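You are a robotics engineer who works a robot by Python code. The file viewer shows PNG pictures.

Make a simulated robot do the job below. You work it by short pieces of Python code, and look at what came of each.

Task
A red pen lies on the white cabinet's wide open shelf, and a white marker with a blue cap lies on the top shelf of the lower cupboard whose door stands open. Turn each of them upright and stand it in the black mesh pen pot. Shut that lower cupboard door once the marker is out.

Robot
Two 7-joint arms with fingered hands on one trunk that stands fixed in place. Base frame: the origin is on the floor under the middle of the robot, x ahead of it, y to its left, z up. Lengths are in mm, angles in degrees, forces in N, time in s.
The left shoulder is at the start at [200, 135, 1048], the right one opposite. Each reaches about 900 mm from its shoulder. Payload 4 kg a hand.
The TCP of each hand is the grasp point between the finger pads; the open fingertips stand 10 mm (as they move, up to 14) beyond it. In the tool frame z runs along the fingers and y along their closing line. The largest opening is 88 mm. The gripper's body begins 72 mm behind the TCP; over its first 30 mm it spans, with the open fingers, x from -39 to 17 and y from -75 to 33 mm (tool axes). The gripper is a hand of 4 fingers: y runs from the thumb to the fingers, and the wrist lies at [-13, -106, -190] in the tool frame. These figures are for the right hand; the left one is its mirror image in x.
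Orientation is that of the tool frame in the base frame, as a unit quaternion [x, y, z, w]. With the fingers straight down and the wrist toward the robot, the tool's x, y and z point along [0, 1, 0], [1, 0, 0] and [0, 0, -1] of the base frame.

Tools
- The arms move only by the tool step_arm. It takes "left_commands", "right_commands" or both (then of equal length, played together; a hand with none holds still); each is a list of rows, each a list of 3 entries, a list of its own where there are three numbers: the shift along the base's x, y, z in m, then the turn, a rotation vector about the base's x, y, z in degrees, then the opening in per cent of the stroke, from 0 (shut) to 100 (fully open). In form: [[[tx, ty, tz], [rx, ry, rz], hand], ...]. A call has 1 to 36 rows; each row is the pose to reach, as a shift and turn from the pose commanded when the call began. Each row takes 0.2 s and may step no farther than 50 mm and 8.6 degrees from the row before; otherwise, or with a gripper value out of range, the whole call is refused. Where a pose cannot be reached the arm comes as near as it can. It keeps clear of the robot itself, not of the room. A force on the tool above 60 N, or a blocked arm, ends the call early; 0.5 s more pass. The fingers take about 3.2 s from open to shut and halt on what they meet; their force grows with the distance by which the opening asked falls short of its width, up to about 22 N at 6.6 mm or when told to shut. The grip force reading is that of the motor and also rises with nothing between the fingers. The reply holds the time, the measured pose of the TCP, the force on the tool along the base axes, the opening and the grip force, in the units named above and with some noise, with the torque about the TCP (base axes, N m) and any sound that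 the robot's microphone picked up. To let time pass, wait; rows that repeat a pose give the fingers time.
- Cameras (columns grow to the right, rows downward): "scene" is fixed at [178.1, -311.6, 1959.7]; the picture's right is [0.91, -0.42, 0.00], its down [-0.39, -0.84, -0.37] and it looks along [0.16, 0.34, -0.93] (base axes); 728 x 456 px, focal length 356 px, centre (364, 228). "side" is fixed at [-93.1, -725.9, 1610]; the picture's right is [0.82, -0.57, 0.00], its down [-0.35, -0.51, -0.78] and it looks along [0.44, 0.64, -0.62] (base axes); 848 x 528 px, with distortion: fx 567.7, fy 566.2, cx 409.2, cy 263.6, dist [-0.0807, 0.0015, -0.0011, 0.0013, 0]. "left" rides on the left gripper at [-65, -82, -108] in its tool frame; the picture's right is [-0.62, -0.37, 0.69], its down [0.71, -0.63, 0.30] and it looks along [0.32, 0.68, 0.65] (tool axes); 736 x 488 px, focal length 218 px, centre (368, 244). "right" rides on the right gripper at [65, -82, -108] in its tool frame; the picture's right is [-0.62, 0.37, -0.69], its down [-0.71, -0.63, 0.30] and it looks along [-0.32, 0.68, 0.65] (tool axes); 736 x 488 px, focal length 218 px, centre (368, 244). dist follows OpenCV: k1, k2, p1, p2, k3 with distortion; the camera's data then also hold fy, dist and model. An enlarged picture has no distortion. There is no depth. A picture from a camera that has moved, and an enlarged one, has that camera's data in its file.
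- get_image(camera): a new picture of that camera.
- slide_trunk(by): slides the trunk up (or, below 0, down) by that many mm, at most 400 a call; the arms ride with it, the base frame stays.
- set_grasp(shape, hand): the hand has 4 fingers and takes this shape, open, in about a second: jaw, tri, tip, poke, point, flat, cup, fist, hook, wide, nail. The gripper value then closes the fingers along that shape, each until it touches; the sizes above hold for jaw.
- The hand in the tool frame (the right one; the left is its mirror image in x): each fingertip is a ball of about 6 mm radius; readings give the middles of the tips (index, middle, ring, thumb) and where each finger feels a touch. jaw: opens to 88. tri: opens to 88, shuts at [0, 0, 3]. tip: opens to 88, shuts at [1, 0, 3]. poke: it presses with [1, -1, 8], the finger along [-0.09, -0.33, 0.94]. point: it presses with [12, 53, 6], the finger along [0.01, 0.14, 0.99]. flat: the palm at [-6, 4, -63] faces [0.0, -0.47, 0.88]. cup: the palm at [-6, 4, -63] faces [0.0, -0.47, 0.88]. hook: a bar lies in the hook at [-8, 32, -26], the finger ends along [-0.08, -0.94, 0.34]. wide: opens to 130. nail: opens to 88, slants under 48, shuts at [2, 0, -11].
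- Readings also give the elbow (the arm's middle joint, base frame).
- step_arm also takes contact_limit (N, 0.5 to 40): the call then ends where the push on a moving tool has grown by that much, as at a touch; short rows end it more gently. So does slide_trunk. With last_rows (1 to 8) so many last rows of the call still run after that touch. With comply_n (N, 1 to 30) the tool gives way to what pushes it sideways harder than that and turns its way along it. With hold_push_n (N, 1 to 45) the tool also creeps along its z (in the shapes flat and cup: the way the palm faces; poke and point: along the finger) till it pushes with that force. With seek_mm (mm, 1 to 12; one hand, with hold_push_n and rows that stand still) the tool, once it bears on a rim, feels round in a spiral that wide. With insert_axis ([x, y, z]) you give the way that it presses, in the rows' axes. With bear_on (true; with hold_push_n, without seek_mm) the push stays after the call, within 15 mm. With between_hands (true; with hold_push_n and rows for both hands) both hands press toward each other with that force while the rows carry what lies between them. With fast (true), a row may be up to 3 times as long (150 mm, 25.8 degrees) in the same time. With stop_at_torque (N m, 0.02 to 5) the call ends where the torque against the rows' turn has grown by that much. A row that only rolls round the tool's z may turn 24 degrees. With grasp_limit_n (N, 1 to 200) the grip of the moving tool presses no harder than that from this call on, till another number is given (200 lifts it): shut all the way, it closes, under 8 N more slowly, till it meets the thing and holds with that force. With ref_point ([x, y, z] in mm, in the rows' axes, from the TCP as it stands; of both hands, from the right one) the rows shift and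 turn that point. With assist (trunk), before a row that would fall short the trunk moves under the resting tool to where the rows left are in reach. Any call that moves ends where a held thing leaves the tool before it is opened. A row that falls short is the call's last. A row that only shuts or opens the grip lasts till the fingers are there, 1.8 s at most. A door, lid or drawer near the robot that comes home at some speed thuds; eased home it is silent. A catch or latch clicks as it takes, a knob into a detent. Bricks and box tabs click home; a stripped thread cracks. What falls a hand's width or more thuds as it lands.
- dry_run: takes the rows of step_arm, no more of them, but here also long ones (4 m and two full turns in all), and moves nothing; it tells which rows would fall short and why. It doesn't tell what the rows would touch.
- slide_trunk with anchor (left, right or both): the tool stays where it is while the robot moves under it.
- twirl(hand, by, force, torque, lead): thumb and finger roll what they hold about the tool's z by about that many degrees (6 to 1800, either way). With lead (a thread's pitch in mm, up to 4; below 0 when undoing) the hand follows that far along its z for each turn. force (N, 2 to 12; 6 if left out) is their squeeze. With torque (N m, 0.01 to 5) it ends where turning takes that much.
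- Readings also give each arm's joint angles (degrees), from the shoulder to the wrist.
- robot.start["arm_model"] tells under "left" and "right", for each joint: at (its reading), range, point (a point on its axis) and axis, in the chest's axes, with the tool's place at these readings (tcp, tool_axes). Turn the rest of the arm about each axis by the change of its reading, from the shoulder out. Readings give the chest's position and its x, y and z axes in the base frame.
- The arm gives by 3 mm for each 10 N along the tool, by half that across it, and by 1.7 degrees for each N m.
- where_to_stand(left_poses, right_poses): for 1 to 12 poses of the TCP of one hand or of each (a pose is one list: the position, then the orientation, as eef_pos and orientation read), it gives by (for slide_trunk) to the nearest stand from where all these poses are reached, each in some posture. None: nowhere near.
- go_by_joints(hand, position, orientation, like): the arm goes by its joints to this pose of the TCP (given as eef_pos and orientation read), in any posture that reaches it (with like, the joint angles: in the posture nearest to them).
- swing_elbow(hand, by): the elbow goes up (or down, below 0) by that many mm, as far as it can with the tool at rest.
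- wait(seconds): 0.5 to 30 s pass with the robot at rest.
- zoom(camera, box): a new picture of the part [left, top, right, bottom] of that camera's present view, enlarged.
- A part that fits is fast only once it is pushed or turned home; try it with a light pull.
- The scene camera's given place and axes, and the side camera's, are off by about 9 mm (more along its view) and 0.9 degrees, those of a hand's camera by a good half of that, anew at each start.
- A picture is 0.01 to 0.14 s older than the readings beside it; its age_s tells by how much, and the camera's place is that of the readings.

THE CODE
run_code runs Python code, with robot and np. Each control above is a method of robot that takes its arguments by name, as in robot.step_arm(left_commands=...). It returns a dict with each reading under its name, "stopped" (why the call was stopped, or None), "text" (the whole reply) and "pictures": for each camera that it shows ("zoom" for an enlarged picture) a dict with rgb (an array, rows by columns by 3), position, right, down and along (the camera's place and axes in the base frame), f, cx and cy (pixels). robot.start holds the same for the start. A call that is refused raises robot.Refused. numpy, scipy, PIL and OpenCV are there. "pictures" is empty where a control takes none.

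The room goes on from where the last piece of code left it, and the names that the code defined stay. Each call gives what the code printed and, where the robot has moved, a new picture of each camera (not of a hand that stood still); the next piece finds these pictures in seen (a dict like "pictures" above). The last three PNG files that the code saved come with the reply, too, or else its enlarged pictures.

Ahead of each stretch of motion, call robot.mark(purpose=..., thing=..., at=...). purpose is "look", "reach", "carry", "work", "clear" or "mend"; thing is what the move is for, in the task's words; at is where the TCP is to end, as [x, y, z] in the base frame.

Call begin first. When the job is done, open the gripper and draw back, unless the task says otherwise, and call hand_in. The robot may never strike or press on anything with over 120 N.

Request:
begin()

```text
The code runs in /workdir/runs/start0.
clock: 0.0
left_eef_pos: [412.0, 335.6, 1177.5]
left_orientation: [0.707, 0.707, 0.0, 0.001]
left_contact_force: [-0.1, -0.4, -0.1]
left_wrist_torque: [0.04, 0.02, 0.02]
left_gripper_width: 87.7
left_grip_force: 0.2
left_shape: jaw
left_fingertips: [[-5.2, 49.1, 2.5], [9.3, 49.9, 3.2], [22.7, 50.2, -0.4], [0.1, -49.5, 1.2]]
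left_joint angles: [11.7, -25.5, -34.6, 121.2, 14.8, 54.7, -52.9]
left_elbow: [72.7, 129.9, 1389.9]
right_eef_pos: [492.4, -239.9, 1257.4]
right_orientation: [0.707, 0.707, 0.0, -0.001]
right_contact_force: [-0.9, 0.1, 0.7]
right_wrist_torque: [0.01, -0.02, -0.01]
right_gripper_width: 87.5
right_grip_force: 0.1
right_shape: jaw
right_fingertips: [[5.8, 48.8, 1.9], [-8.2, 49.9, 3.1], [-23.2, 50.3, -0.6], [0.2, -49.8, 0.5]]
right_joint angles: [21.1, -21.9, -6.9, 108.9, 16.2, 60.4, -32.2]
right_elbow: [105.4, -101.0, 1394.4]
trunk travel left (down, up): [-503.0, 267.0]
chest position: [200.4, -1.6, 1048.4]
chest axes: [[1.0, 0.0, -0.0008], [0.0, 1.0, -0.0001], [0.0008, 0.0001, 1.0]]
at 0 s; pictures: scene, right, left, side
```

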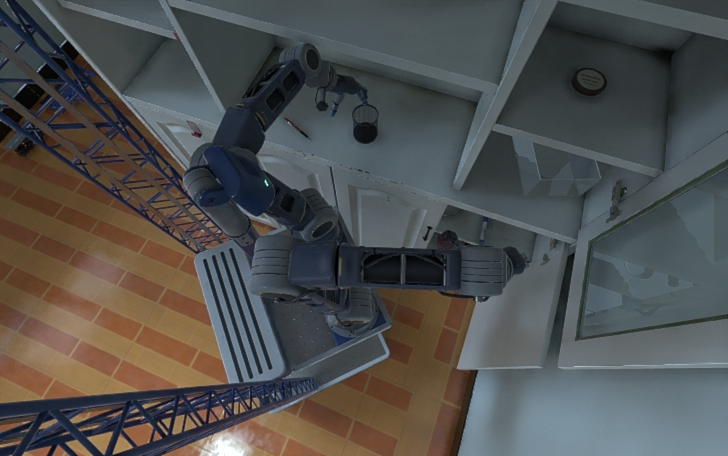

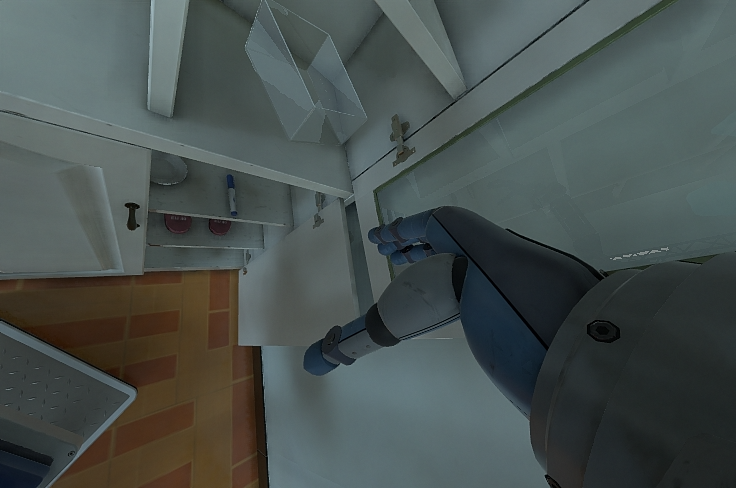

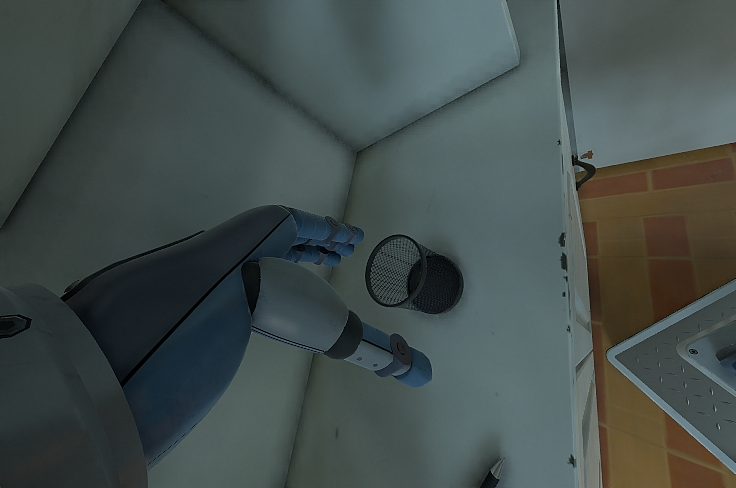

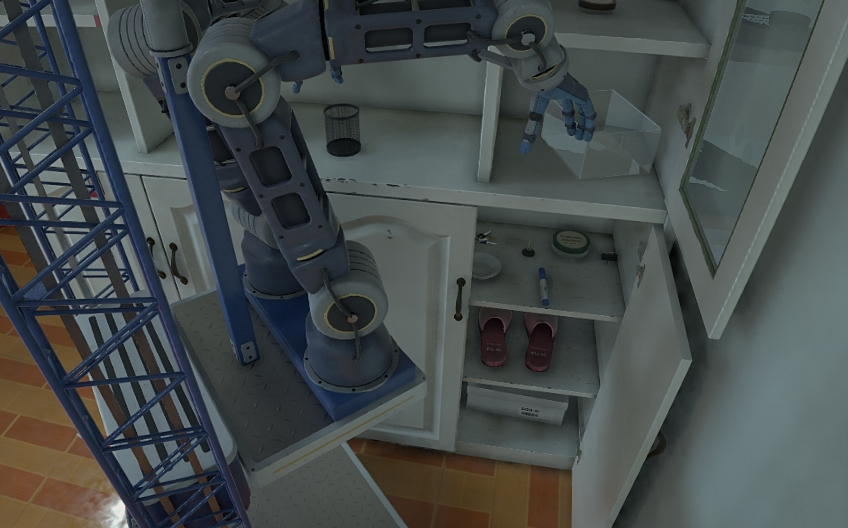

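```python
import json
print(robot.start.keys())
for k,v in robot.start['pictures'].items():
    print(k,{a:(b if a!='rgb' else b.shape) for a,b in v.items()})
print(robot.start['arm_model'])
from PIL import Image
def save(p,name):
    Image.fromarray(p['rgb'] if isinstance(p,dict) else p).save(name)
z1=robot.zoom(camera='scene',box=[260,70,420,170])['pictures']['zoom']
z2=robot.zoom(camera='side',box=[460,200,660,330])['pictures']['zoom']
z3=robot.zoom(camera='right',box=[130,130,330,270])['pictures']['zoom']
print({a:(b if a!='rgb' else b.shape) for a,b in z1.items()})
```

```text
dict_keys(['stopped', 'text', 'clock', 'left_eef_pos', 'left_orientation', 'left_contact_force', 'left_wrist_torque', 'left_gripper_width', 'left_grip_force', 'left_shape', 'left_fingertips', 'left_joint angles', 'left_elbow', 'right_eef_pos', 'right_orientation', 'right_contact_force', 'right_wrist_torque', 'right_gripper_width', 'right_grip_force', 'right_shape', 'right_fingertips', 'right_joint angles', 'right_elbow', 'trunk travel left (down, up)', 'chest position', 'chest axes', 'pictures', 'arm_model'])
scene {'position': array([ 178.1, -311.6, 1959.7]), 'right': array([ 0.9062, -0.4229,  0.    ]), 'down': array([-0.3928, -0.8416, -0.3707]), 'along': array([ 0.1568,  0.336 , -0.9287]), 'f': 356.5, 'cx': 364.0, 'cy': 228.0, 'age_s': 0.045, 'rgb': (456, 728, 3)}
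right {'position': array([ 411.1, -174.9, 1367.6]), 'right': array([ 0.3675, -0.6207,  0.6927]), 'down': array([-0.6297, -0.7141, -0.3057]), 'along': array([ 0.6843, -0.3239, -0.6533]), 'f': 217.8, 'cx': 368.0, 'cy': 244.0, 'age_s': 0.023, 'rgb': (488, 736, 3)}
left {'position': array([ 329.8,  270.9, 1287.5]), 'right': array([-0.3686, -0.6185, -0.6941]), 'down': array([-0.6293,  0.7155, -0.3035]), 'along': array([ 0.6843,  0.3248, -0.6529]), 'f': 217.8, 'cx': 368.0, 'cy': 244.0, 'age_s': 0.018, 'rgb': (488, 736, 3)}
side {'position': array([ -93.1, -725.9, 1610. ]), 'right': array([ 0.8249, -0.5652,  0.    ]), 'down': array([-0.3525, -0.5144, -0.7818]), 'along': array([ 0.4419,  0.6449, -0.6236]), 'f': 567.7, 'cx': 409.2, 'cy': 263.6, 'fy': 566.2, 'dist': array([-0.0807,  0.0015, -0.0011,  0.0013,  0.    ]), 'model': 'radial', 'age_s': 0.037, 'rgb': (528, 848, 3)}
{'left': {'at': [11.75, -25.47, -34.65, 121.2, 14.76, 54.71, -52.88], 'range': [[-124.0, 124.0], [-84.0, 118.0], [-147.0, 147.0], [2.0, 147.0], [-164.0, 164.0], [-115.0, 115.0], [-172.0, 172.0]], 'point': [[-0.7, 134.9, -149.6], [-0.8, 134.9, 0.4], [-46.4, 125.5, 98.0], [-130.2, 129.5, 338.8], [-56.0, 206.9, 357.4], [105.1, 348.3, 321.6], [147.2, 348.3, 265.8]], 'axis': [[-0.0008, -0.0001, 1.0], [-0.2036, 0.9791, -0.0001], [0.4218, 0.0876, -0.9025], [-0.6698, 0.701, -0.245], [-0.7412, -0.6508, 0.1644], [-0.6364, 0.6036, -0.4803], [-0.6024, -0.0001, 0.7982]], 'slides': [False, False, False, False, False, False, False], 'tcp': [211.1, 335.7, 131.9], 'tool_axes': [[0.0001, 1.0, 0.0001], [1.0, -0.0001, 0.0007], [0.0007, 0.0001, -1.0]]}, 'right': {'at': [21.11, -21.86, -6.9, 108.91, 16.15, 60.44, -32.19], 'range': [[-124.0, 124.0], [-84.0, 118.0], [-147.0, 147.0], [2.0, 147.0], [-164.0, 164.0], [-115.0, 115.0], [-172.0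, 172.0]], 'point': [[-0.7, -135.1, -149.6], [-0.8, -135.1, 0.4], [-38.5, -120.6, 100.7], [-96.1, -103.2, 348.5], [-8.0, -151.2, 390.5], [184.3, -251.9, 401.3], [226.5, -251.9, 345.4]], 'axis': [[0.0008, 0.0001, -1.0], [0.3601, 0.9329, 0.0003], [-0.3481, 0.134, 0.9278], [0.4615, 0.886, 0.0452], [0.8848, -0.4634, 0.0495], [0.4253, 0.8463, 0.321], [0.6023, 0.0001, -0.7982]], 'slides': [False, False, False, False, False, False, False], 'tcp': [290.3, -239.3, 211.5], 'tool_axes': [[0.0, 1.0, 0.0001], [1.0, 0.0, 0.0006], [0.0006, 0.0001, -1.0]]}}
{'position': array([ 178.1, -311.6, 1959.7]), 'right': array([ 0.9062, -0.4229,  0.    ]), 'down': array([-0.3928, -0.8416, -0.3707]), 'along': array([ 0.1568,  0.336 , -0.9287]), 'f': 1622.2, 'cx': 473.2, 'cy': 719.4, 'age_s': 0.045, 'rgb': (456, 728, 3)}
at 0 s; pictures: 002_zoom.png, 003_zoom.png, 004_zoom.png
```

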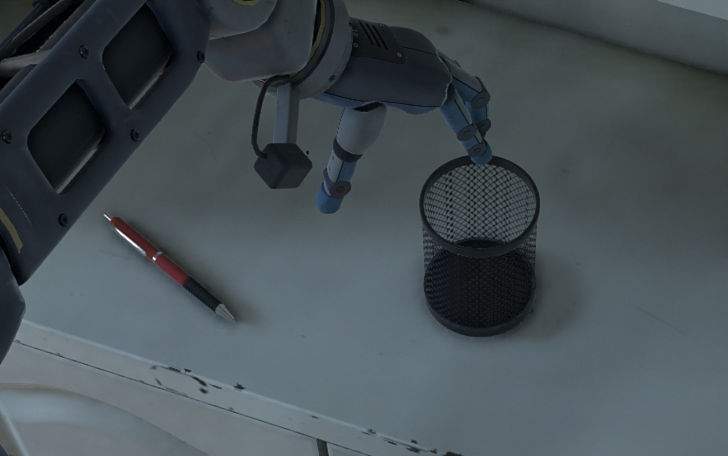

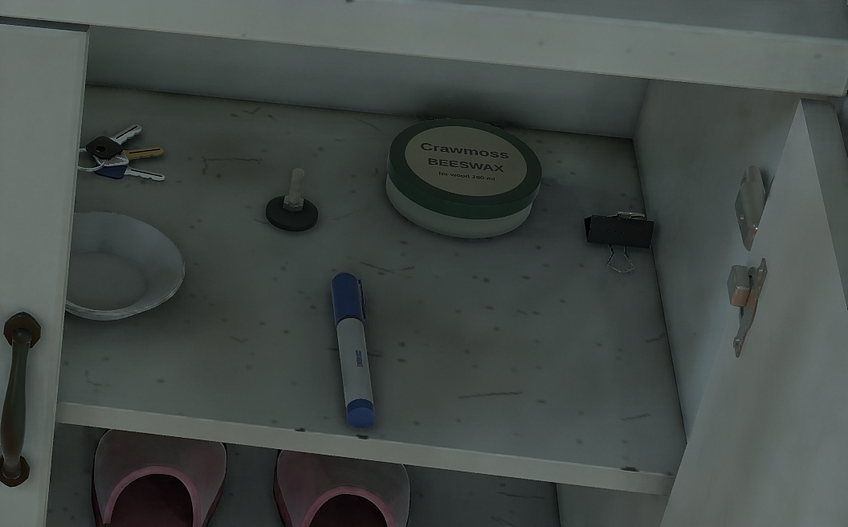

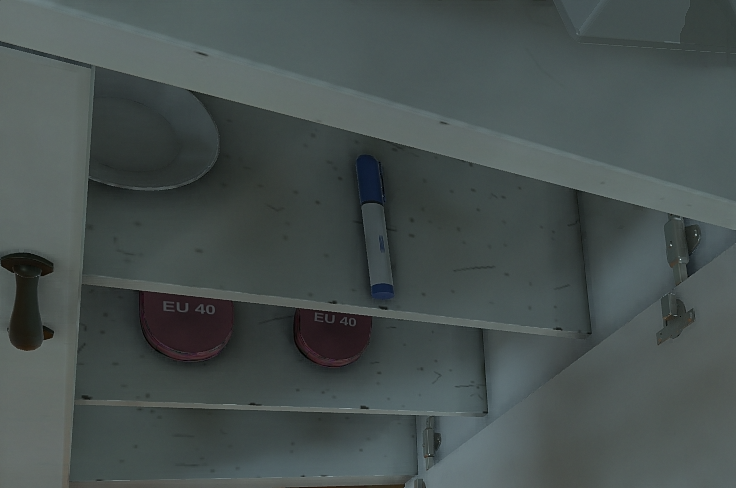

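```python
import cv2
from scipy.spatial.transform import Rotation as R
np.set_printoptions(precision=1,suppress=True,linewidth=160)
def ray(p,u,v):
    if 'dist' in p and p.get('dist') is not None:
        K=np.array([[p['f'],0,p['cx']],[0,p.get('fy',p['f']),p['cy']],[0,0,1.]])
        x,y=cv2.undistortPoints(np.array([[[u,v]]],float),K,np.array(p['dist'],float))[0,0]
    else:
        x=(u-p['cx'])/p['f'];y=(v-p['cy'])/p.get('fy',p['f'])
    d=p['along']+x*p['right']+y*p['down']
    return np.array(p['position'],float),d/np.linalg.norm(d)
def tri(*obs):
    A=np.zeros((3,3));b=np.zeros(3);rs=[ray(*o) for o in obs]
    for o,d in rs:
        M=np.eye(3)-np.outer(d,d);A+=M;b+=M@o
    X=np.linalg.solve(A,b)
    return X,np.array([np.linalg.norm(np.cross(X-o,d)) for o,d in rs])
def onz(p,u,v,z):
    o,d=ray(p,u,v);return o+d*(z-o[2])/d[2]
def proj(p,X):
    X=np.array(X,float)-p['position'];x=X@p['right']/(X@p['along']);y=X@p['down']/(X@p['along'])
    if 'dist' in p:
        k1,k2,p1,p2,k3=p['dist'];r2=x*x+y*y;s=1+k1*r2+k2*r2*r2+k3*r2**3
        x,y=x*s+2*p1*x*y+p2*(r2+2*x*x),y*s+p1*(r2+2*y*y)+2*p2*x*y
    return np.array([p['cx']+p['f']*x,p['cy']+p.get('fy',p['f'])*y])
S0=robot.start['pictures']
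print('marker cap end',tri((z2,343,276),(z3,366,159)))
print('marker tail',tri((z2,360,416),(z3,383,293)))
z4=robot.zoom(camera='left',box=[340,200,520,320])['pictures']['zoom']
z5=robot.zoom(camera='side',box=[280,85,440,205])['pictures']['zoom']
z6=robot.zoom(camera='left',box=[420,368,600,488])['pictures']['zoom']
```

```text
marker cap end (array([861.7,  36. , 664.1]), array([6.3, 6.3]))
marker tail (array([778. , -65.1, 657.9]), array([6.8, 6.8]))
at 0 s; pictures: 005_zoom.png, 006_zoom.png, 007_zoom.png
```

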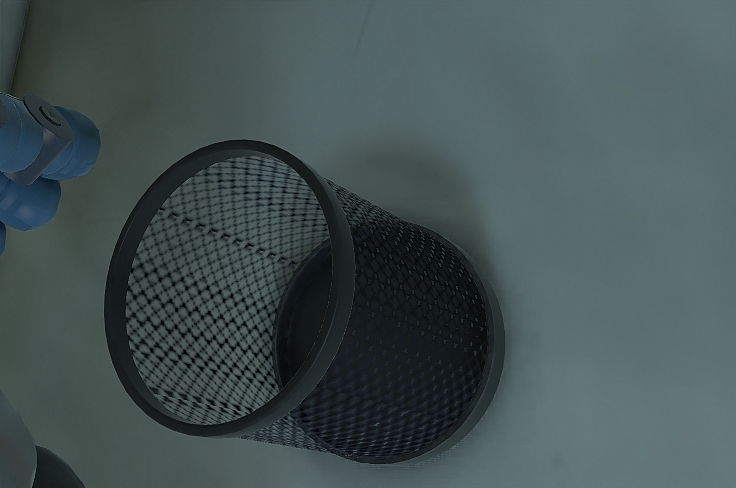

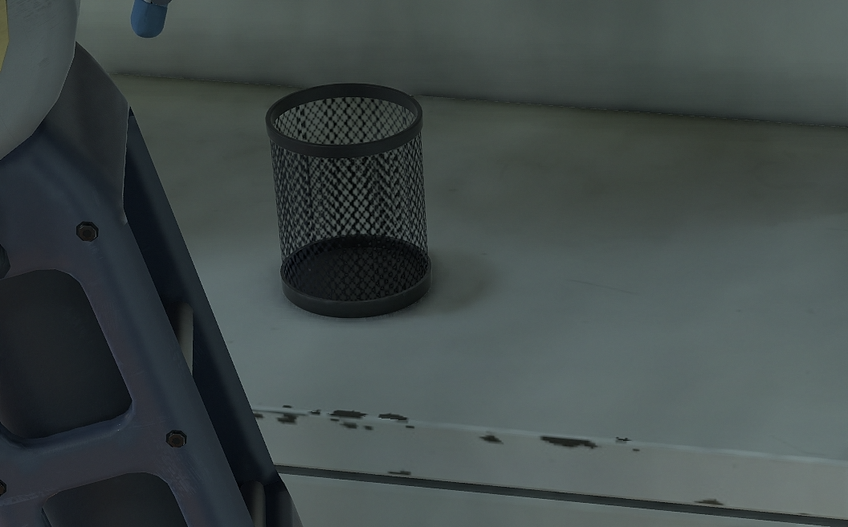

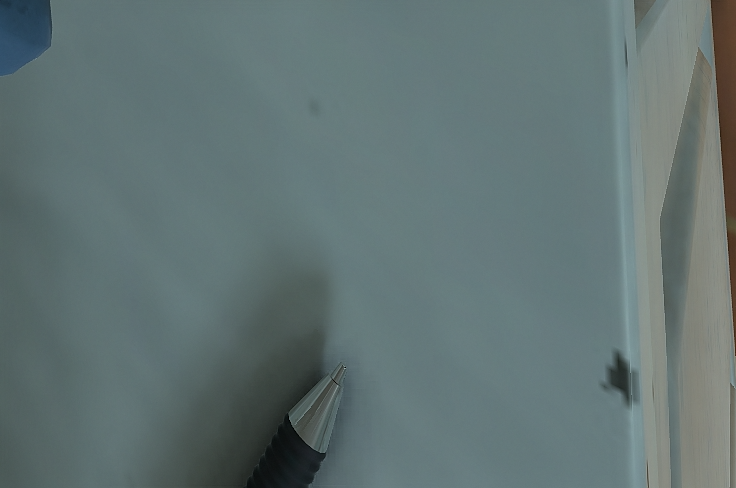

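```python
print('pot top',tri((z1,479,202),(z4,228,288),(z5,344,115)))
print('pot bottom',tri((z1,480,288),(z4,391,343),(z5,356,281)))
print('pen tip',tri((z1,237,321),(z6,346,362)))
print('chip',tri((z1,238,387),(z6,621,377)))
za=robot.zoom(camera='side',box=[420,0,740,240])['pictures']['zoom']
zb=robot.zoom(camera='right',box=[110,0,490,250])['pictures']['zoom']
zc=robot.zoom(camera='scene',box=[400,60,728,280])['pictures']['zoom']
```

```text
pot top (array([ 476.2,  354. , 1083.7]), array([16.5,  4.2, 13.4]))
pot bottom (array([476.4, 353.4, 989. ]), array([16.7,  3. , 14.4]))
pen tip (array([ 307.1,  386.7, 1009.9]), array([14.2, 14.2]))
chip (array([288.2, 345.2, 993.2]), array([13.9, 13.9]))
at 0 s; pictures: 008_zoom.png, 009_zoom.png, 010_zoom.png
```

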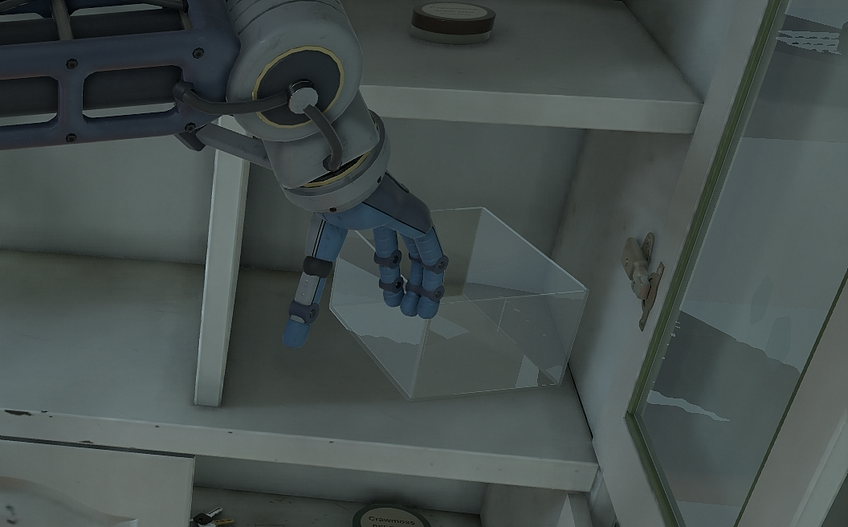

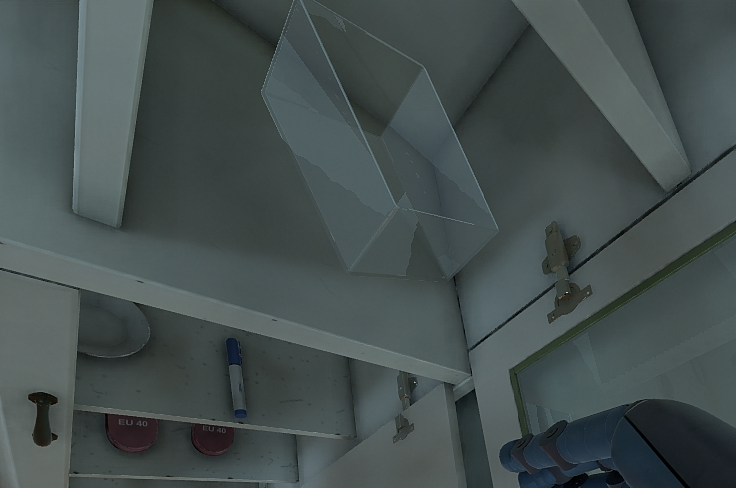

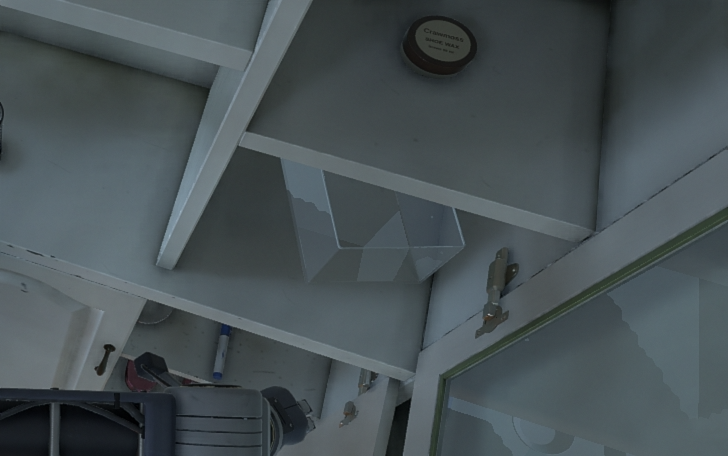

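```python
from PIL import ImageDraw
def show(p,name,gain=1.0,pts=None,gamma=0.7):
    a=p['rgb'].astype(float)/255
    a=np.clip((a*gain)**gamma,0,1)
    im=Image.fromarray((a*255).astype(np.uint8));d=ImageDraw.Draw(im)
    if pts is not None:
        for X in pts:
            u,v=proj(p,X);d.ellipse([u-2,v-2,u+2,v+2],outline=(255,255,0))
    im.save(name)
def Z(cam,box): return robot.zoom(camera=cam,box=box)['pictures']['zoom']
def tips(r,h):
    Rm=R.from_quat(r[h+'_orientation']);return np.array(r[h+'_eef_pos'])+Rm.apply(np.array(r[h+'_fingertips']))
tl=tips(robot.start,'left');tr=tips(robot.start,'right');print(tl,tr)
zd=Z('side',[490,80,650,180]);show(zd,'a.png',1.3,tr)
ze=Z('side',[260,40,420,140]);show(ze,'b.png',1.3,tl)
zf=Z('scene',[290,65,412,141]);show(zf,'c.png',1.3,tl)
```

```text
[[ 461.1  330.4 1175.1]
 [ 461.9  344.9 1174.4]
 [ 462.2  358.3 1177.9]
 [ 362.5  335.7 1176.2]] [[ 541.2 -234.1 1255.4]
 [ 542.3 -248.1 1254.2]
 [ 542.7 -263.1 1257.9]
 [ 442.6 -239.7 1257. ]]
at 0 s; pictures: a.png, b.png, c.png
```

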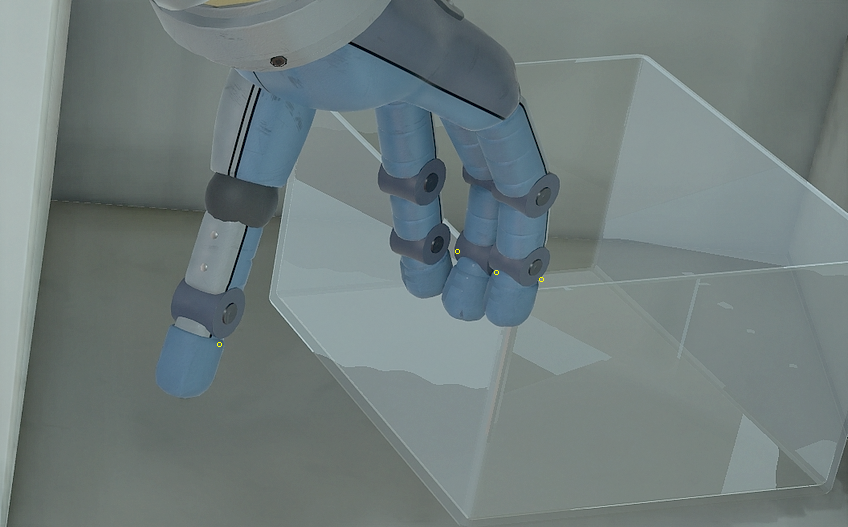

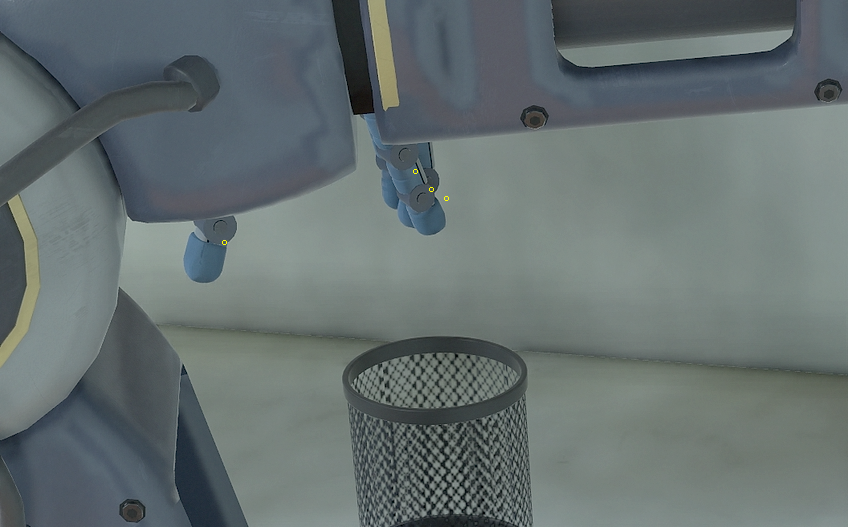

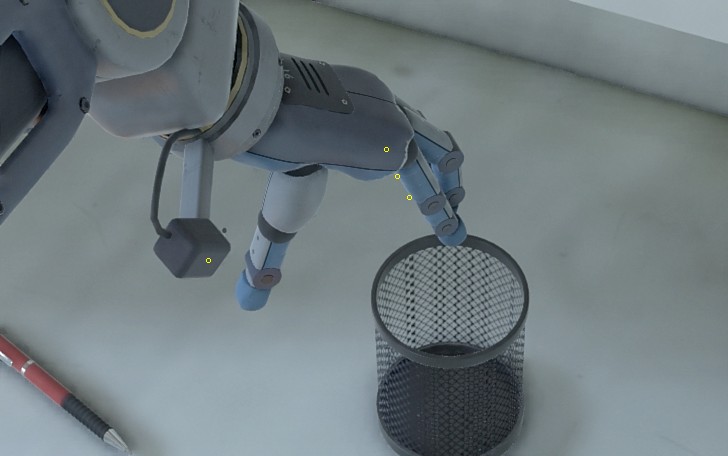

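```python
zg=Z('left',[250,200,550,400]);show(zg,'a.png',1.3,tl)
zh=Z('right',[200,190,500,390]);show(zh,'b.png',1.3,tr)
zi=Z('left',[330,20,690,260]);show(zi,'c.png',1.3,tl)
```

```text
at 0 s; pictures: a.png, b.png, c.png
```

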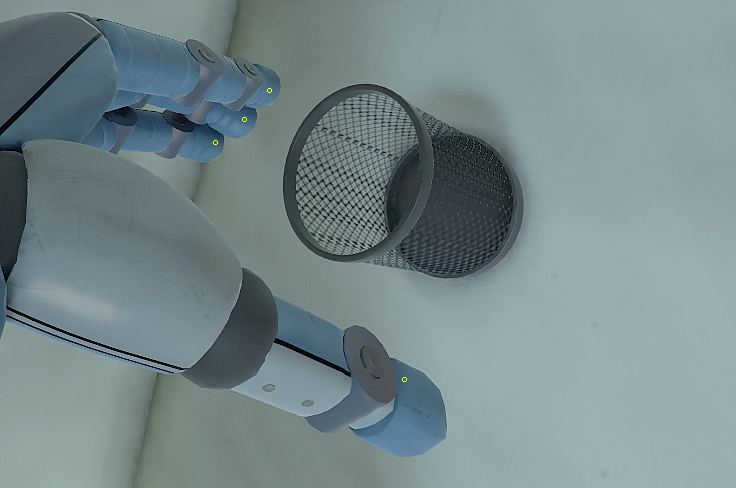

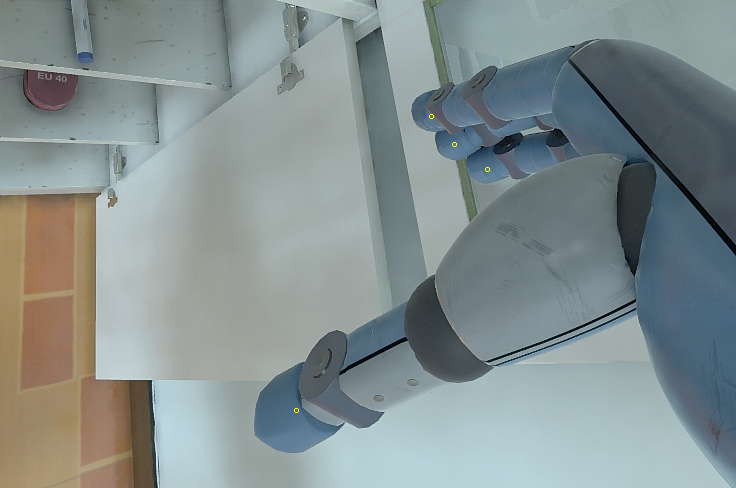

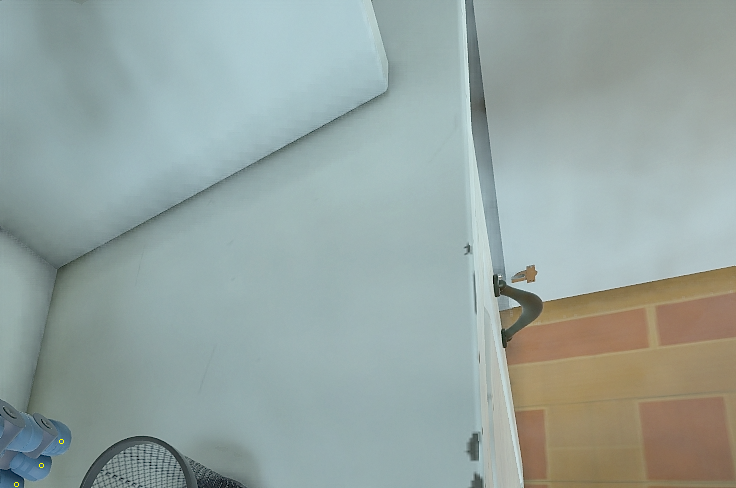

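```python
zj=Z('side',[420,190,848,528]);show(zj,'a.png',1.3)
zk=Z('scene',[390,190,700,385]);show(zk,'b.png',1.3)
zl=Z('scene',[100,0,500,250]);show(zl,'c.png',1.3)
```

```text
at 0 s; pictures: a.png, b.png, c.png
```

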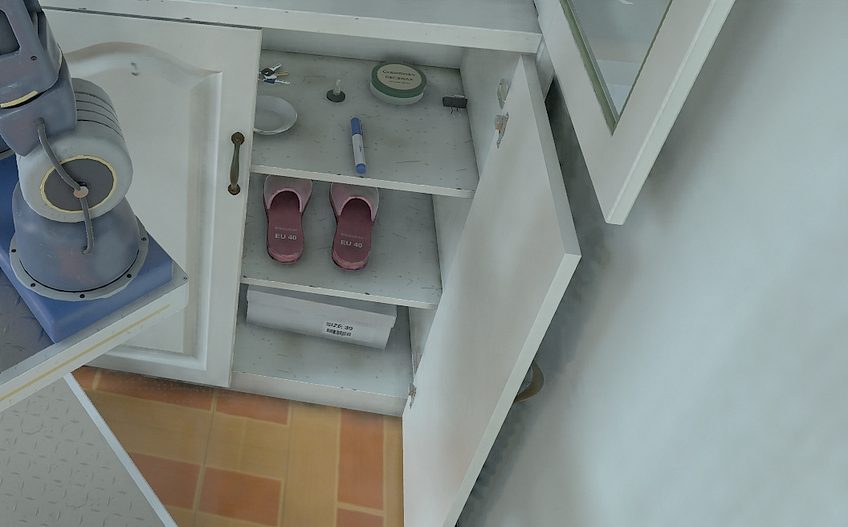

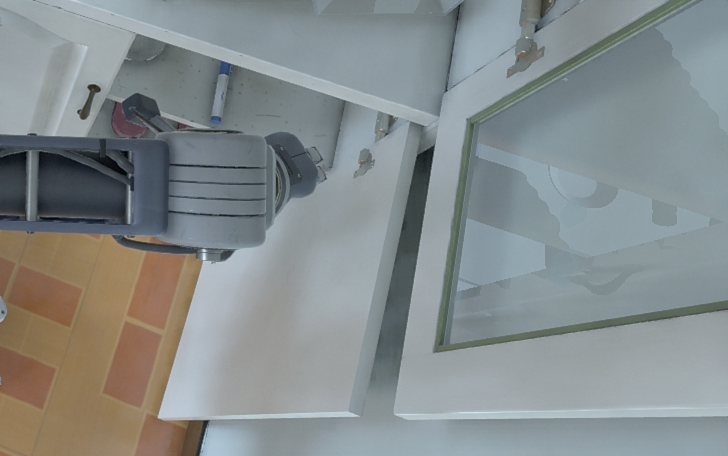

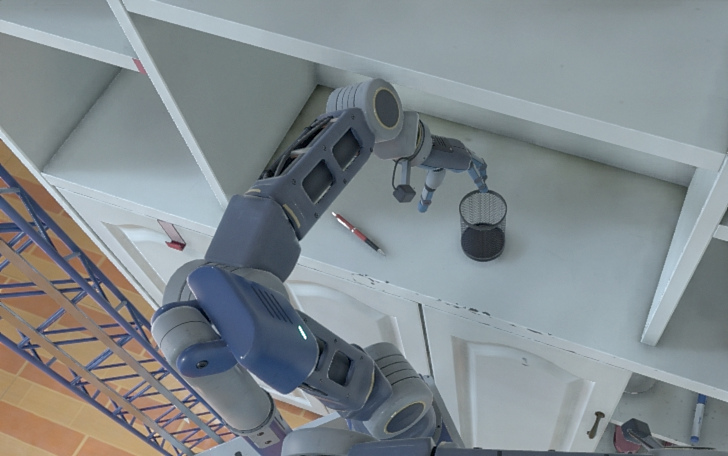

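```python
from scipy.optimize import least_squares
for p in (z1,zc,zf,zk,zl,S0['scene']): p['cam']='scene'
for p in (z2,z5,za,zd,ze,zj,S0['side']): p['cam']='side'
for p in (z3,zb,zh,S0['right']): p['cam']='right'
for p in (z4,z6,zg,zi,S0['left']): p['cam']='left'
CAMS=['scene','side','left','right']
CAL={c:np.zeros(6) for c in CAMS}
def cor(p,cal=None):
    c=(cal or CAL)[p['cam']]
    B=np.array([p['right'],p['down'],p['along']]).T
    B2=B@R.from_rotvec(np.radians(c[3:])).as_matrix()
    q=dict(p);q['position']=p['position']+B@c[:3];q['right'],q['down'],q['along']=B2.T
    return q
F={
'divL':[(za,195,404),(zb,73,211),(zc,157,266),(zi,388,90)],
'divR':[(za,219,406),(zb,120,228),(zc,172,269)],
'cdoorTR':[(z2,89,31),(z3,92,68),(zk,135,34)],
'boxBF':[(zd,467,524),(zb,349,271),(zc,307,283)],
'boxTR':[(za,588,290),(zb,498,230),(zc,464,246)],
'boxTB':[(zd,643,55),(zb,423,66)],
'boxBL':[(zd,271,298),(zb,262,92)],
'boxTF':[(zb,397,207),(zc,338,248)],
'mtail':[(z2,360,416),(z3,383,293),(zk,216,120)],
'mcap':[(z2,343,278),(z3,366,159)],
'potT':[(z1,479,202),(z4,231,288),(z5,344,113),(zf,450,295)],
'pentip':[(z1,237,321),(z6,346,362)],
'chip':[(z1,238,387),(z6,621,377)],
'doorTFi':[(zj,565,253),(zk,349,411)],
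'doorTFo':[(zj,581,255),(zk,360,416)],
'doorBFi':[(zk,158,417),(zh,96,379)],
'gdoorBF':[(zj,606,222),(zk,394,413)],
'glassH':[(za,626,416),(zb,510,370),(zc,440,375)],
'glassF':[(zj,612,134),(zk,434,351)],
'shelfR':[(z2,675,476),(z3,590,333)],
'cdoorBR':[(zj,230,386),(S0['right'],143,275)],
'doorTHi':[(z2,802,99),(zb,444,383),(zk,410,122)],
'upshelfRb':[(za,692,133),(zb,668,192),(zc,577,242)],
'shelf2R':[(zj,438,304),(z3,487,412)],
}
KN=[(tr[0],zd,424,274),(tr[1],zd,465,298),(tr[2],zd,508,303),(tr[3],zd,184,374),
(tl[0],ze,429,219),(tl[3],ze,204,265),(tl[0],zf,453,233),(tl[3],zf,252,296),
(tl[0],zg,264,88),(tl[1],zg,240,120),(tl[2],zg,207,144),
(tr[0],zh,429,112),(tr[1],zh,452,143),(tr[2],zh,484,166)]
def BA(F,KN,extra=None):
    names=list(F)
    x0=np.concatenate([CAL[c] for c in CAMS]+[tri(*[(cor(p),u,v) for p,u,v in F[n]])[0] for n in names])
    def unpack(x):
        return {c:x[6*i:6*i+6] for i,c in enumerate(CAMS)},{n:x[24+3*i:27+3*i] for i,n in enumerate(names)}
    def res(x,verbose=False):
        cal,P=unpack(x);r=[];cache={}
        def C(p):
            if id(p) not in cache: cache[id(p)]=cor(p,cal)
            return cache[id(p)]
        for n in names:
            for p,u,v in F[n]:
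                q=C(p);d=(P[n]-q['position'])@q['along'];e=(proj(q,P[n])-[u,v])/p['f']*d
                s=max(0.4,d*0.0012)
                r+=list(e/s)
                if verbose and np.linalg.norm(e)>2*s: print(n,p['cam'],e)
        for X,p,u,v in KN:
            q=C(p);d=(X-q['position'])@q['along'];e=(proj(q,X)-[u,v])/p['f']*d
            r+=list(e/1.5)
            if verbose and np.linalg.norm(e)>2: print('known',p['cam'],e)
        for c in CAMS:
            k=1 if c in('scene','side') else 0.55
            r+=list(cal[c][:3]/(np.array([6,6,9])*k))+list(cal[c][3:]/(0.6*k))
        if extra: r+=list(extra(P))
        return np.array(r)
    s=least_squares(res,x0,loss='soft_l1');res(s.x,True)
    return unpack(s.x)
def extra(P):
    z=P['divL'][2]
    return [(P[n][2]-z)/1.5 for n in('divR','chip','boxBF','boxBL')]+[(P['pentip'][2]-z-5)/1.5,(P['doorTFi'][2]-P['doorTHi'][2])/1.5,(P['doorTFi'][2]-P['cdoorTR'][2])/2]+list((P['doorTFi']-P['doorBFi'])[:2]/2)+list((P['cdoorTR']-P['cdoorBR'])[:2]/2)
CAL,P=BA(F,KN,extra)
for c in CAL: print(c,np.round(CAL[c],2).tolist())
for n in P: print(n,P[n])
```

```text
divL scene [-2.5 -1.6]
potT scene [-0.9  3.4]
potT side [-0.5  4.5]
potT scene [-1.4  3.6]
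chip scene [ 0.6 -3. ]
shelfR side [ 6.7 -1. ]
shelf2R side [ 8.2 -0.7]
known scene [ 0.9 -2.1]
scene [-8.2, -3.99, -22.42, 0.19, -0.46, -0.43]
side [4.88, -2.81, -5.24, 0.19, 0.18, -0.03]
left [0.73, -1.95, 7.37, -0.58, -0.1, 0.17]
right [1.16, 0.48, -0.15, -0.19, -0.16, 0.05]
divL [ 630.5   57.8 1003.2]
divR [ 648.8   39.5 1002.7]
cdoorTR [608.   26.7 962.1]
boxBF [ 820.5  -61.3 1003.5]
boxTR [ 972.5 -128.8 1108.2]
boxTB [1066.7   78.7 1106.7]
boxBL [ 906.   141.1 1002.9]
boxTF [ 815.6  -63.2 1109.7]
mtail [774.7 -71.5 671.9]
mcap [856.6  27.8 678. ]
potT [ 470.9  355.  1092.7]
pentip [ 301.   400.  1007.8]
chip [ 283.3  353.1 1002.4]
doorTFi [ 593.6 -489.2  961.6]
doorTFo [ 603.2 -499.8  961.6]
doorBFi [ 594.1 -488.7   47.9]
gdoorBF [ 618.8 -503.7 1005.7]
glassH [ 857.1 -263.9 1069.6]
glassF [ 662.6 -458.4 1071.2]
shelfR [ 902.6 -217.4  668.4]
cdoorBR [607.2  25.9  54. ]
doorTHi [ 868.3 -230.3  961.6]
upshelfRb [ 908.6 -215.  1297.4]
shelf2R [ 905.7 -217.2  372.6]
at 0 s; pictures: none, as the robot has not moved
```

```python
ZS=1003
def oz(p,u,v,z): return onz(cor(p),u,v,z)
e=[oz(z1,25,322,ZS),oz(z1,440,452,ZS),oz(zc,0,241,ZS),oz(zc,415,372,ZS),oz(za,0,409,ZS),oz(za,597,464,ZS),oz(zb,0,239,ZS),oz(zb,470,376,ZS),oz(zl,42,173,ZS),oz(zi,463,0,ZS),oz(z6,628,480,ZS)]
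e=np.array(e);print(e)
m=e[:,:2].mean(0);U,S_,Vt=np.linalg.svd(e[:,:2]-m);u=Vt[0]*np.sign(Vt[0][0]);print(u,np.degrees(np.arctan2(u[1],u[0])))
CU=np.array([u[0],u[1],0]);CN=np.array([-u[1],u[0],0]);CZ=np.array([0,0,1.]);CM=np.array([CU,CN,CZ])
def toC(X): return np.array(X)@CM.T
def toB(c): return np.array(c)@CM
print(toC(e))
for n in P: print(n,toC(P[n]))
print('pen',oz(z1,237,321,1008),oz(z1,104,215,1009),toC(oz(z1,104,215,1009)))
def on_plane(p,u,v,axis,val):
    o,d=ray(cor(p),u,v);o=toC(o);d=toC(d);return o+d*(val-o[axis])/d[axis]
print('back wall',toC(oz(zi,58,268,ZS)),toC(oz(zl,318,85,ZS)))
print('left divider',toC(oz(zl,226,207,ZS)), toC(oz(S0['side'],147,153,ZS)))
print('wall floor', toC(oz(zk,205,420,0)),toC(oz(zk,197,455,0)),toC(oz(zh,152,381,0)),toC(oz(zh,157,487,0)),toC(oz(zh,130,381,0)),toC(oz(zk,187,421,0)))
```

```text
[[ 161.4  465.5 1003. ]
 [ 390.1  241.4 1003. ]
 [ 437.1  191.7 1003. ]
 [ 877.6 -242.  1003. ]
 [ 460.2  160.  1003. ]
 [ 873.1 -245.7 1003. ]
 [ 577.4   49.9 1003. ]
 [ 871.3 -243.5 1003. ]
 [-231.1  855.6 1003. ]
 [ 632.4   -2.5 1003. ]
 [ 271.6  364.3 1003. ]]
[ 0.7 -0.7] -44.90827173061917
[[-214.3  443.7 1003. ]
 [ 105.9  446.3 1003. ]
 [ 174.2  444.3 1003. ]
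 [ 792.4  448.2 1003. ]
 [ 213.   438.2 1003. ]
 [ 791.8  442.3 1003. ]
 [ 373.7  442.9 1003. ]
 [ 789.   442.6 1003. ]
 [-767.7  442.9 1003. ]
 [ 449.6  444.6 1003. ]
 [ -64.8  449.7 1003. ]]
divL [ 405.7  486.  1003.2]
divR [ 431.7  486.  1002.7]
cdoorTR [411.7 448.1 962.1]
boxBF [ 624.4  535.9 1003.5]
boxTR [ 779.7  595.3 1108.2]
boxTB [ 699.9  808.8 1106.7]
boxBL [ 542.   739.6 1002.9]
boxTF [ 622.2  531.  1109.7]
mtail [599.2 496.3 671.9]
mcap [587.1 624.4 678. ]
potT [  82.9  583.8 1092.7]
pentip [ -69.2  495.8 1007.8]
chip [ -48.6  450.  1002.4]
doorTFi [765.8  72.6 961.6]
doorTFo [780.1  71.9 961.6]
doorBFi [765.8  73.3  47.9]
gdoorBF [ 793.9   80.1 1005.7]
glassH [ 793.4  418.2 1069.6]
glassF [ 792.9  143.1 1071.2]
shelfR [792.7 483.2 668.4]
cdoorBR [411.7 447.   54. ]
doorTHi [777.6 449.9 961.6]
upshelfRb [ 795.3  489.2 1297.4]
shelf2R [794.8 485.6 372.6]
pen [ 300.5  398.7 1008. ] [ 245.   526.7 1009. ] [-198.3  546.  1009. ]
back wall [ 407.4  837.5 1003. ] [-369.2  833.4 1003. ]
left divider [-395.7  493.8 1003. ] [-372.7  481.2 1003. ]
wall floor [874.3 108.    0. ] [874.9  32.7   0. ] [890.7  37.    0. ] [ 889.3 -177.1    0. ] [845.   48.9   0. ] [837.6  92.2   0. ]
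at 0 s; pictures: none, as the robot has not moved
```

```python
print('upper shelf',on_plane(zl,719,170,1,486),on_plane(zl,724,152,1,486),on_plane(zl,127,11,1,486), on_plane(zc,243,70,1,486),on_plane(zc,252,50,1,486))
print('back upper',on_plane(zl,318,64,1,835))
print('counter underside',on_plane(za,590,492,1,445),on_plane(z5,560,487,1,445))
print('closed handle',on_plane(zj,237,138,1,447),on_plane(zj,233,189,1,447))
print('open handle',on_plane(zj,543,375,0,815),on_plane(zj,515,402,0,785))
AM=robot.start['arm_model']
def FK(h,q,chest,full=False):
    m=AM[h];Rm=np.eye(3);t=np.zeros(3);pts=[];axs=[]
    for i in range(7):
        p=np.array(m['point'][i]);a=np.array(m['axis'][i]);a=a/np.linalg.norm(a)
        pts.append(Rm@p+t+chest);axs.append(Rm@a)
        th=np.radians(q[i]-m['at'][i]);K=np.array([[0,-a[2],a[1]],[a[2],0,-a[0]],[-a[1],a[0],0]])
        Ri=np.eye(3)+np.sin(th)*K+(1-np.cos(th))*K@K
        t=t+Rm@(p-Ri@p);Rm=Rm@Ri
    tcp=Rm@np.array(m['tcp'])+t+chest;Rt=Rm@np.array(m['tool_axes']).T
    return (tcp,Rt,np.array(pts),np.array(axs)) if full else (tcp,Rt)
ch0=np.array(robot.start['chest position'])
for h in('left','right'):
    t,Rt,pts,axs=FK(h,robot.start[h+'_joint angles'],ch0,True);print(t,Rt,pts,toC(pts),sep='\n');print('in tool',(pts[4:]-t)@Rt,np.round(axs[6]@Rt,3).tolist())
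    print('zero',FK(h,np.zeros(7),ch0,True)[2:])
for c in('left','right'): 
    p=S0[c];print(R.from_quat(robot.start[c+'_orientation']).inv().apply(p['position']-robot.start[c+'_eef_pos']))
zm=Z('side',[0,0,480,300]);show(zm,'a.png',1.3)
zn=Z('side',[100,200,580,500]);show(zn,'b.png',1.3)
zo=Z('scene',[140,130,560,400]);show(zo,'c.png',1.3)
zm['cam']=zn['cam']='side';zo['cam']='scene'
```

```text
upper shelf [ 404.1  486.  1406.7] [ 400.9  486.  1432.6] [-370.9  486.  1400.3] [ 402.6  486.  1405. ] [ 402.4  486.  1431.4]
back upper [-356.5  835.  1054.6]
counter underside [795.  445.  969.5] [225.4 445.  970.3]
closed handle [388.5 447.  750.6] [388.3 447.  635.8]
open handle [815.   98.  716.8] [785.   72.4 688.1]
[ 411.9  333.6 1180.5]
[[ 0.  1.  0.]
 [ 1. -0.  0.]
 [ 0.  0. -1.]]
[[ 199.7  133.3  898.8]
 [ 199.6  133.3 1048.8]
 [ 153.9  123.9 1146.4]
 [  70.   128.  1387.1]
 [ 144.4  205.2 1405.8]
 [ 305.7  346.4 1370.1]
 [ 347.9  346.3 1314.4]]
[[  47.3  235.4  898.8]
 [  47.3  235.3 1048.8]
 [  21.5  196.5 1146.4]
 [ -40.7  140.1 1387.1]
 [ -42.6  247.3 1405.8]
 [ -28.   461.1 1370.1]
 [   1.9  490.9 1314.4]]
in tool [[-128.8 -266.9 -225.8]
 [  12.6 -105.9 -189.8]
 [  12.6  -63.8 -133.9]] [-0.0, -0.602, -0.799]
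zero (array([[ 199.7,  133.3,  898.8],
       [ 199.6,  133.3, 1048.8],
       [ 199.5,  133.4, 1156.9],
       [ 236.3,  133.3, 1409.3],
       [ 199.1,  133.3, 1511.6],
       [ 199. ,  133.3, 1728.9],
       [ 199. ,  133.3, 1798.8]]), array([[-0., -0.,  1.],
       [ 0.,  1.,  0.],
       [ 0.,  0., -1.],
       [ 0.,  1.,  0.],
       [ 0.,  0., -1.],
       [ 0.,  1.,  0.],
       [ 0.,  0., -1.]]))
[ 490.8 -240.7 1260.3]
[[-0.  1.  0.]
 [ 1.  0.  0.]
 [ 0.  0. -1.]]
[[ 199.7 -136.7  898.8]
 [ 199.6 -136.7 1048.8]
 [ 161.8 -122.2 1149.1]
 [ 104.1 -104.7 1396.8]
 [ 192.1 -152.7 1438.9]
 [ 384.4 -253.4 1449.9]
 [ 426.8 -253.4 1394.1]]
[[ 237.9   44.2  898.8]
 [ 237.9   44.1 1048.8]
 [ 200.9   27.7 1149.1]
 [ 147.6   -0.7 1396.8]
 [ 243.9   27.5 1438.9]
 [ 451.2   92.  1449.9]
 [ 481.1  121.8 1394.1]]
in tool [[  88.1 -298.2 -179.3]
 [ -12.6 -105.9 -189.9]
 [ -12.6  -63.7 -133.9]] [0.0, 0.602, 0.799]
zero (array([[ 199.7, -136.7,  898.8],
       [ 199.6, -136.7, 1048.8],
       [ 199.4, -136.7, 1156.9],
       [ 236.3, -136.7, 1409.3],
       [ 199.2, -136.7, 1511.5],
       [ 199. , -136.7, 1728.8],
       [ 198.9, -136.7, 1798.9]]), array([[ 0.,  0., -1.],
       [-0.,  1.,  0.],
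       [-0., -0.,  1.],
       [-0.,  1.,  0.],
       [-0., -0.,  1.],
       [-0.,  1.,  0.],
       [-0., -0.,  1.]]))
[ -64.9  -82.  -110. ]
[  65.2  -81.5 -110. ]
at 0 s; pictures: a.png, b.png, c.png
```

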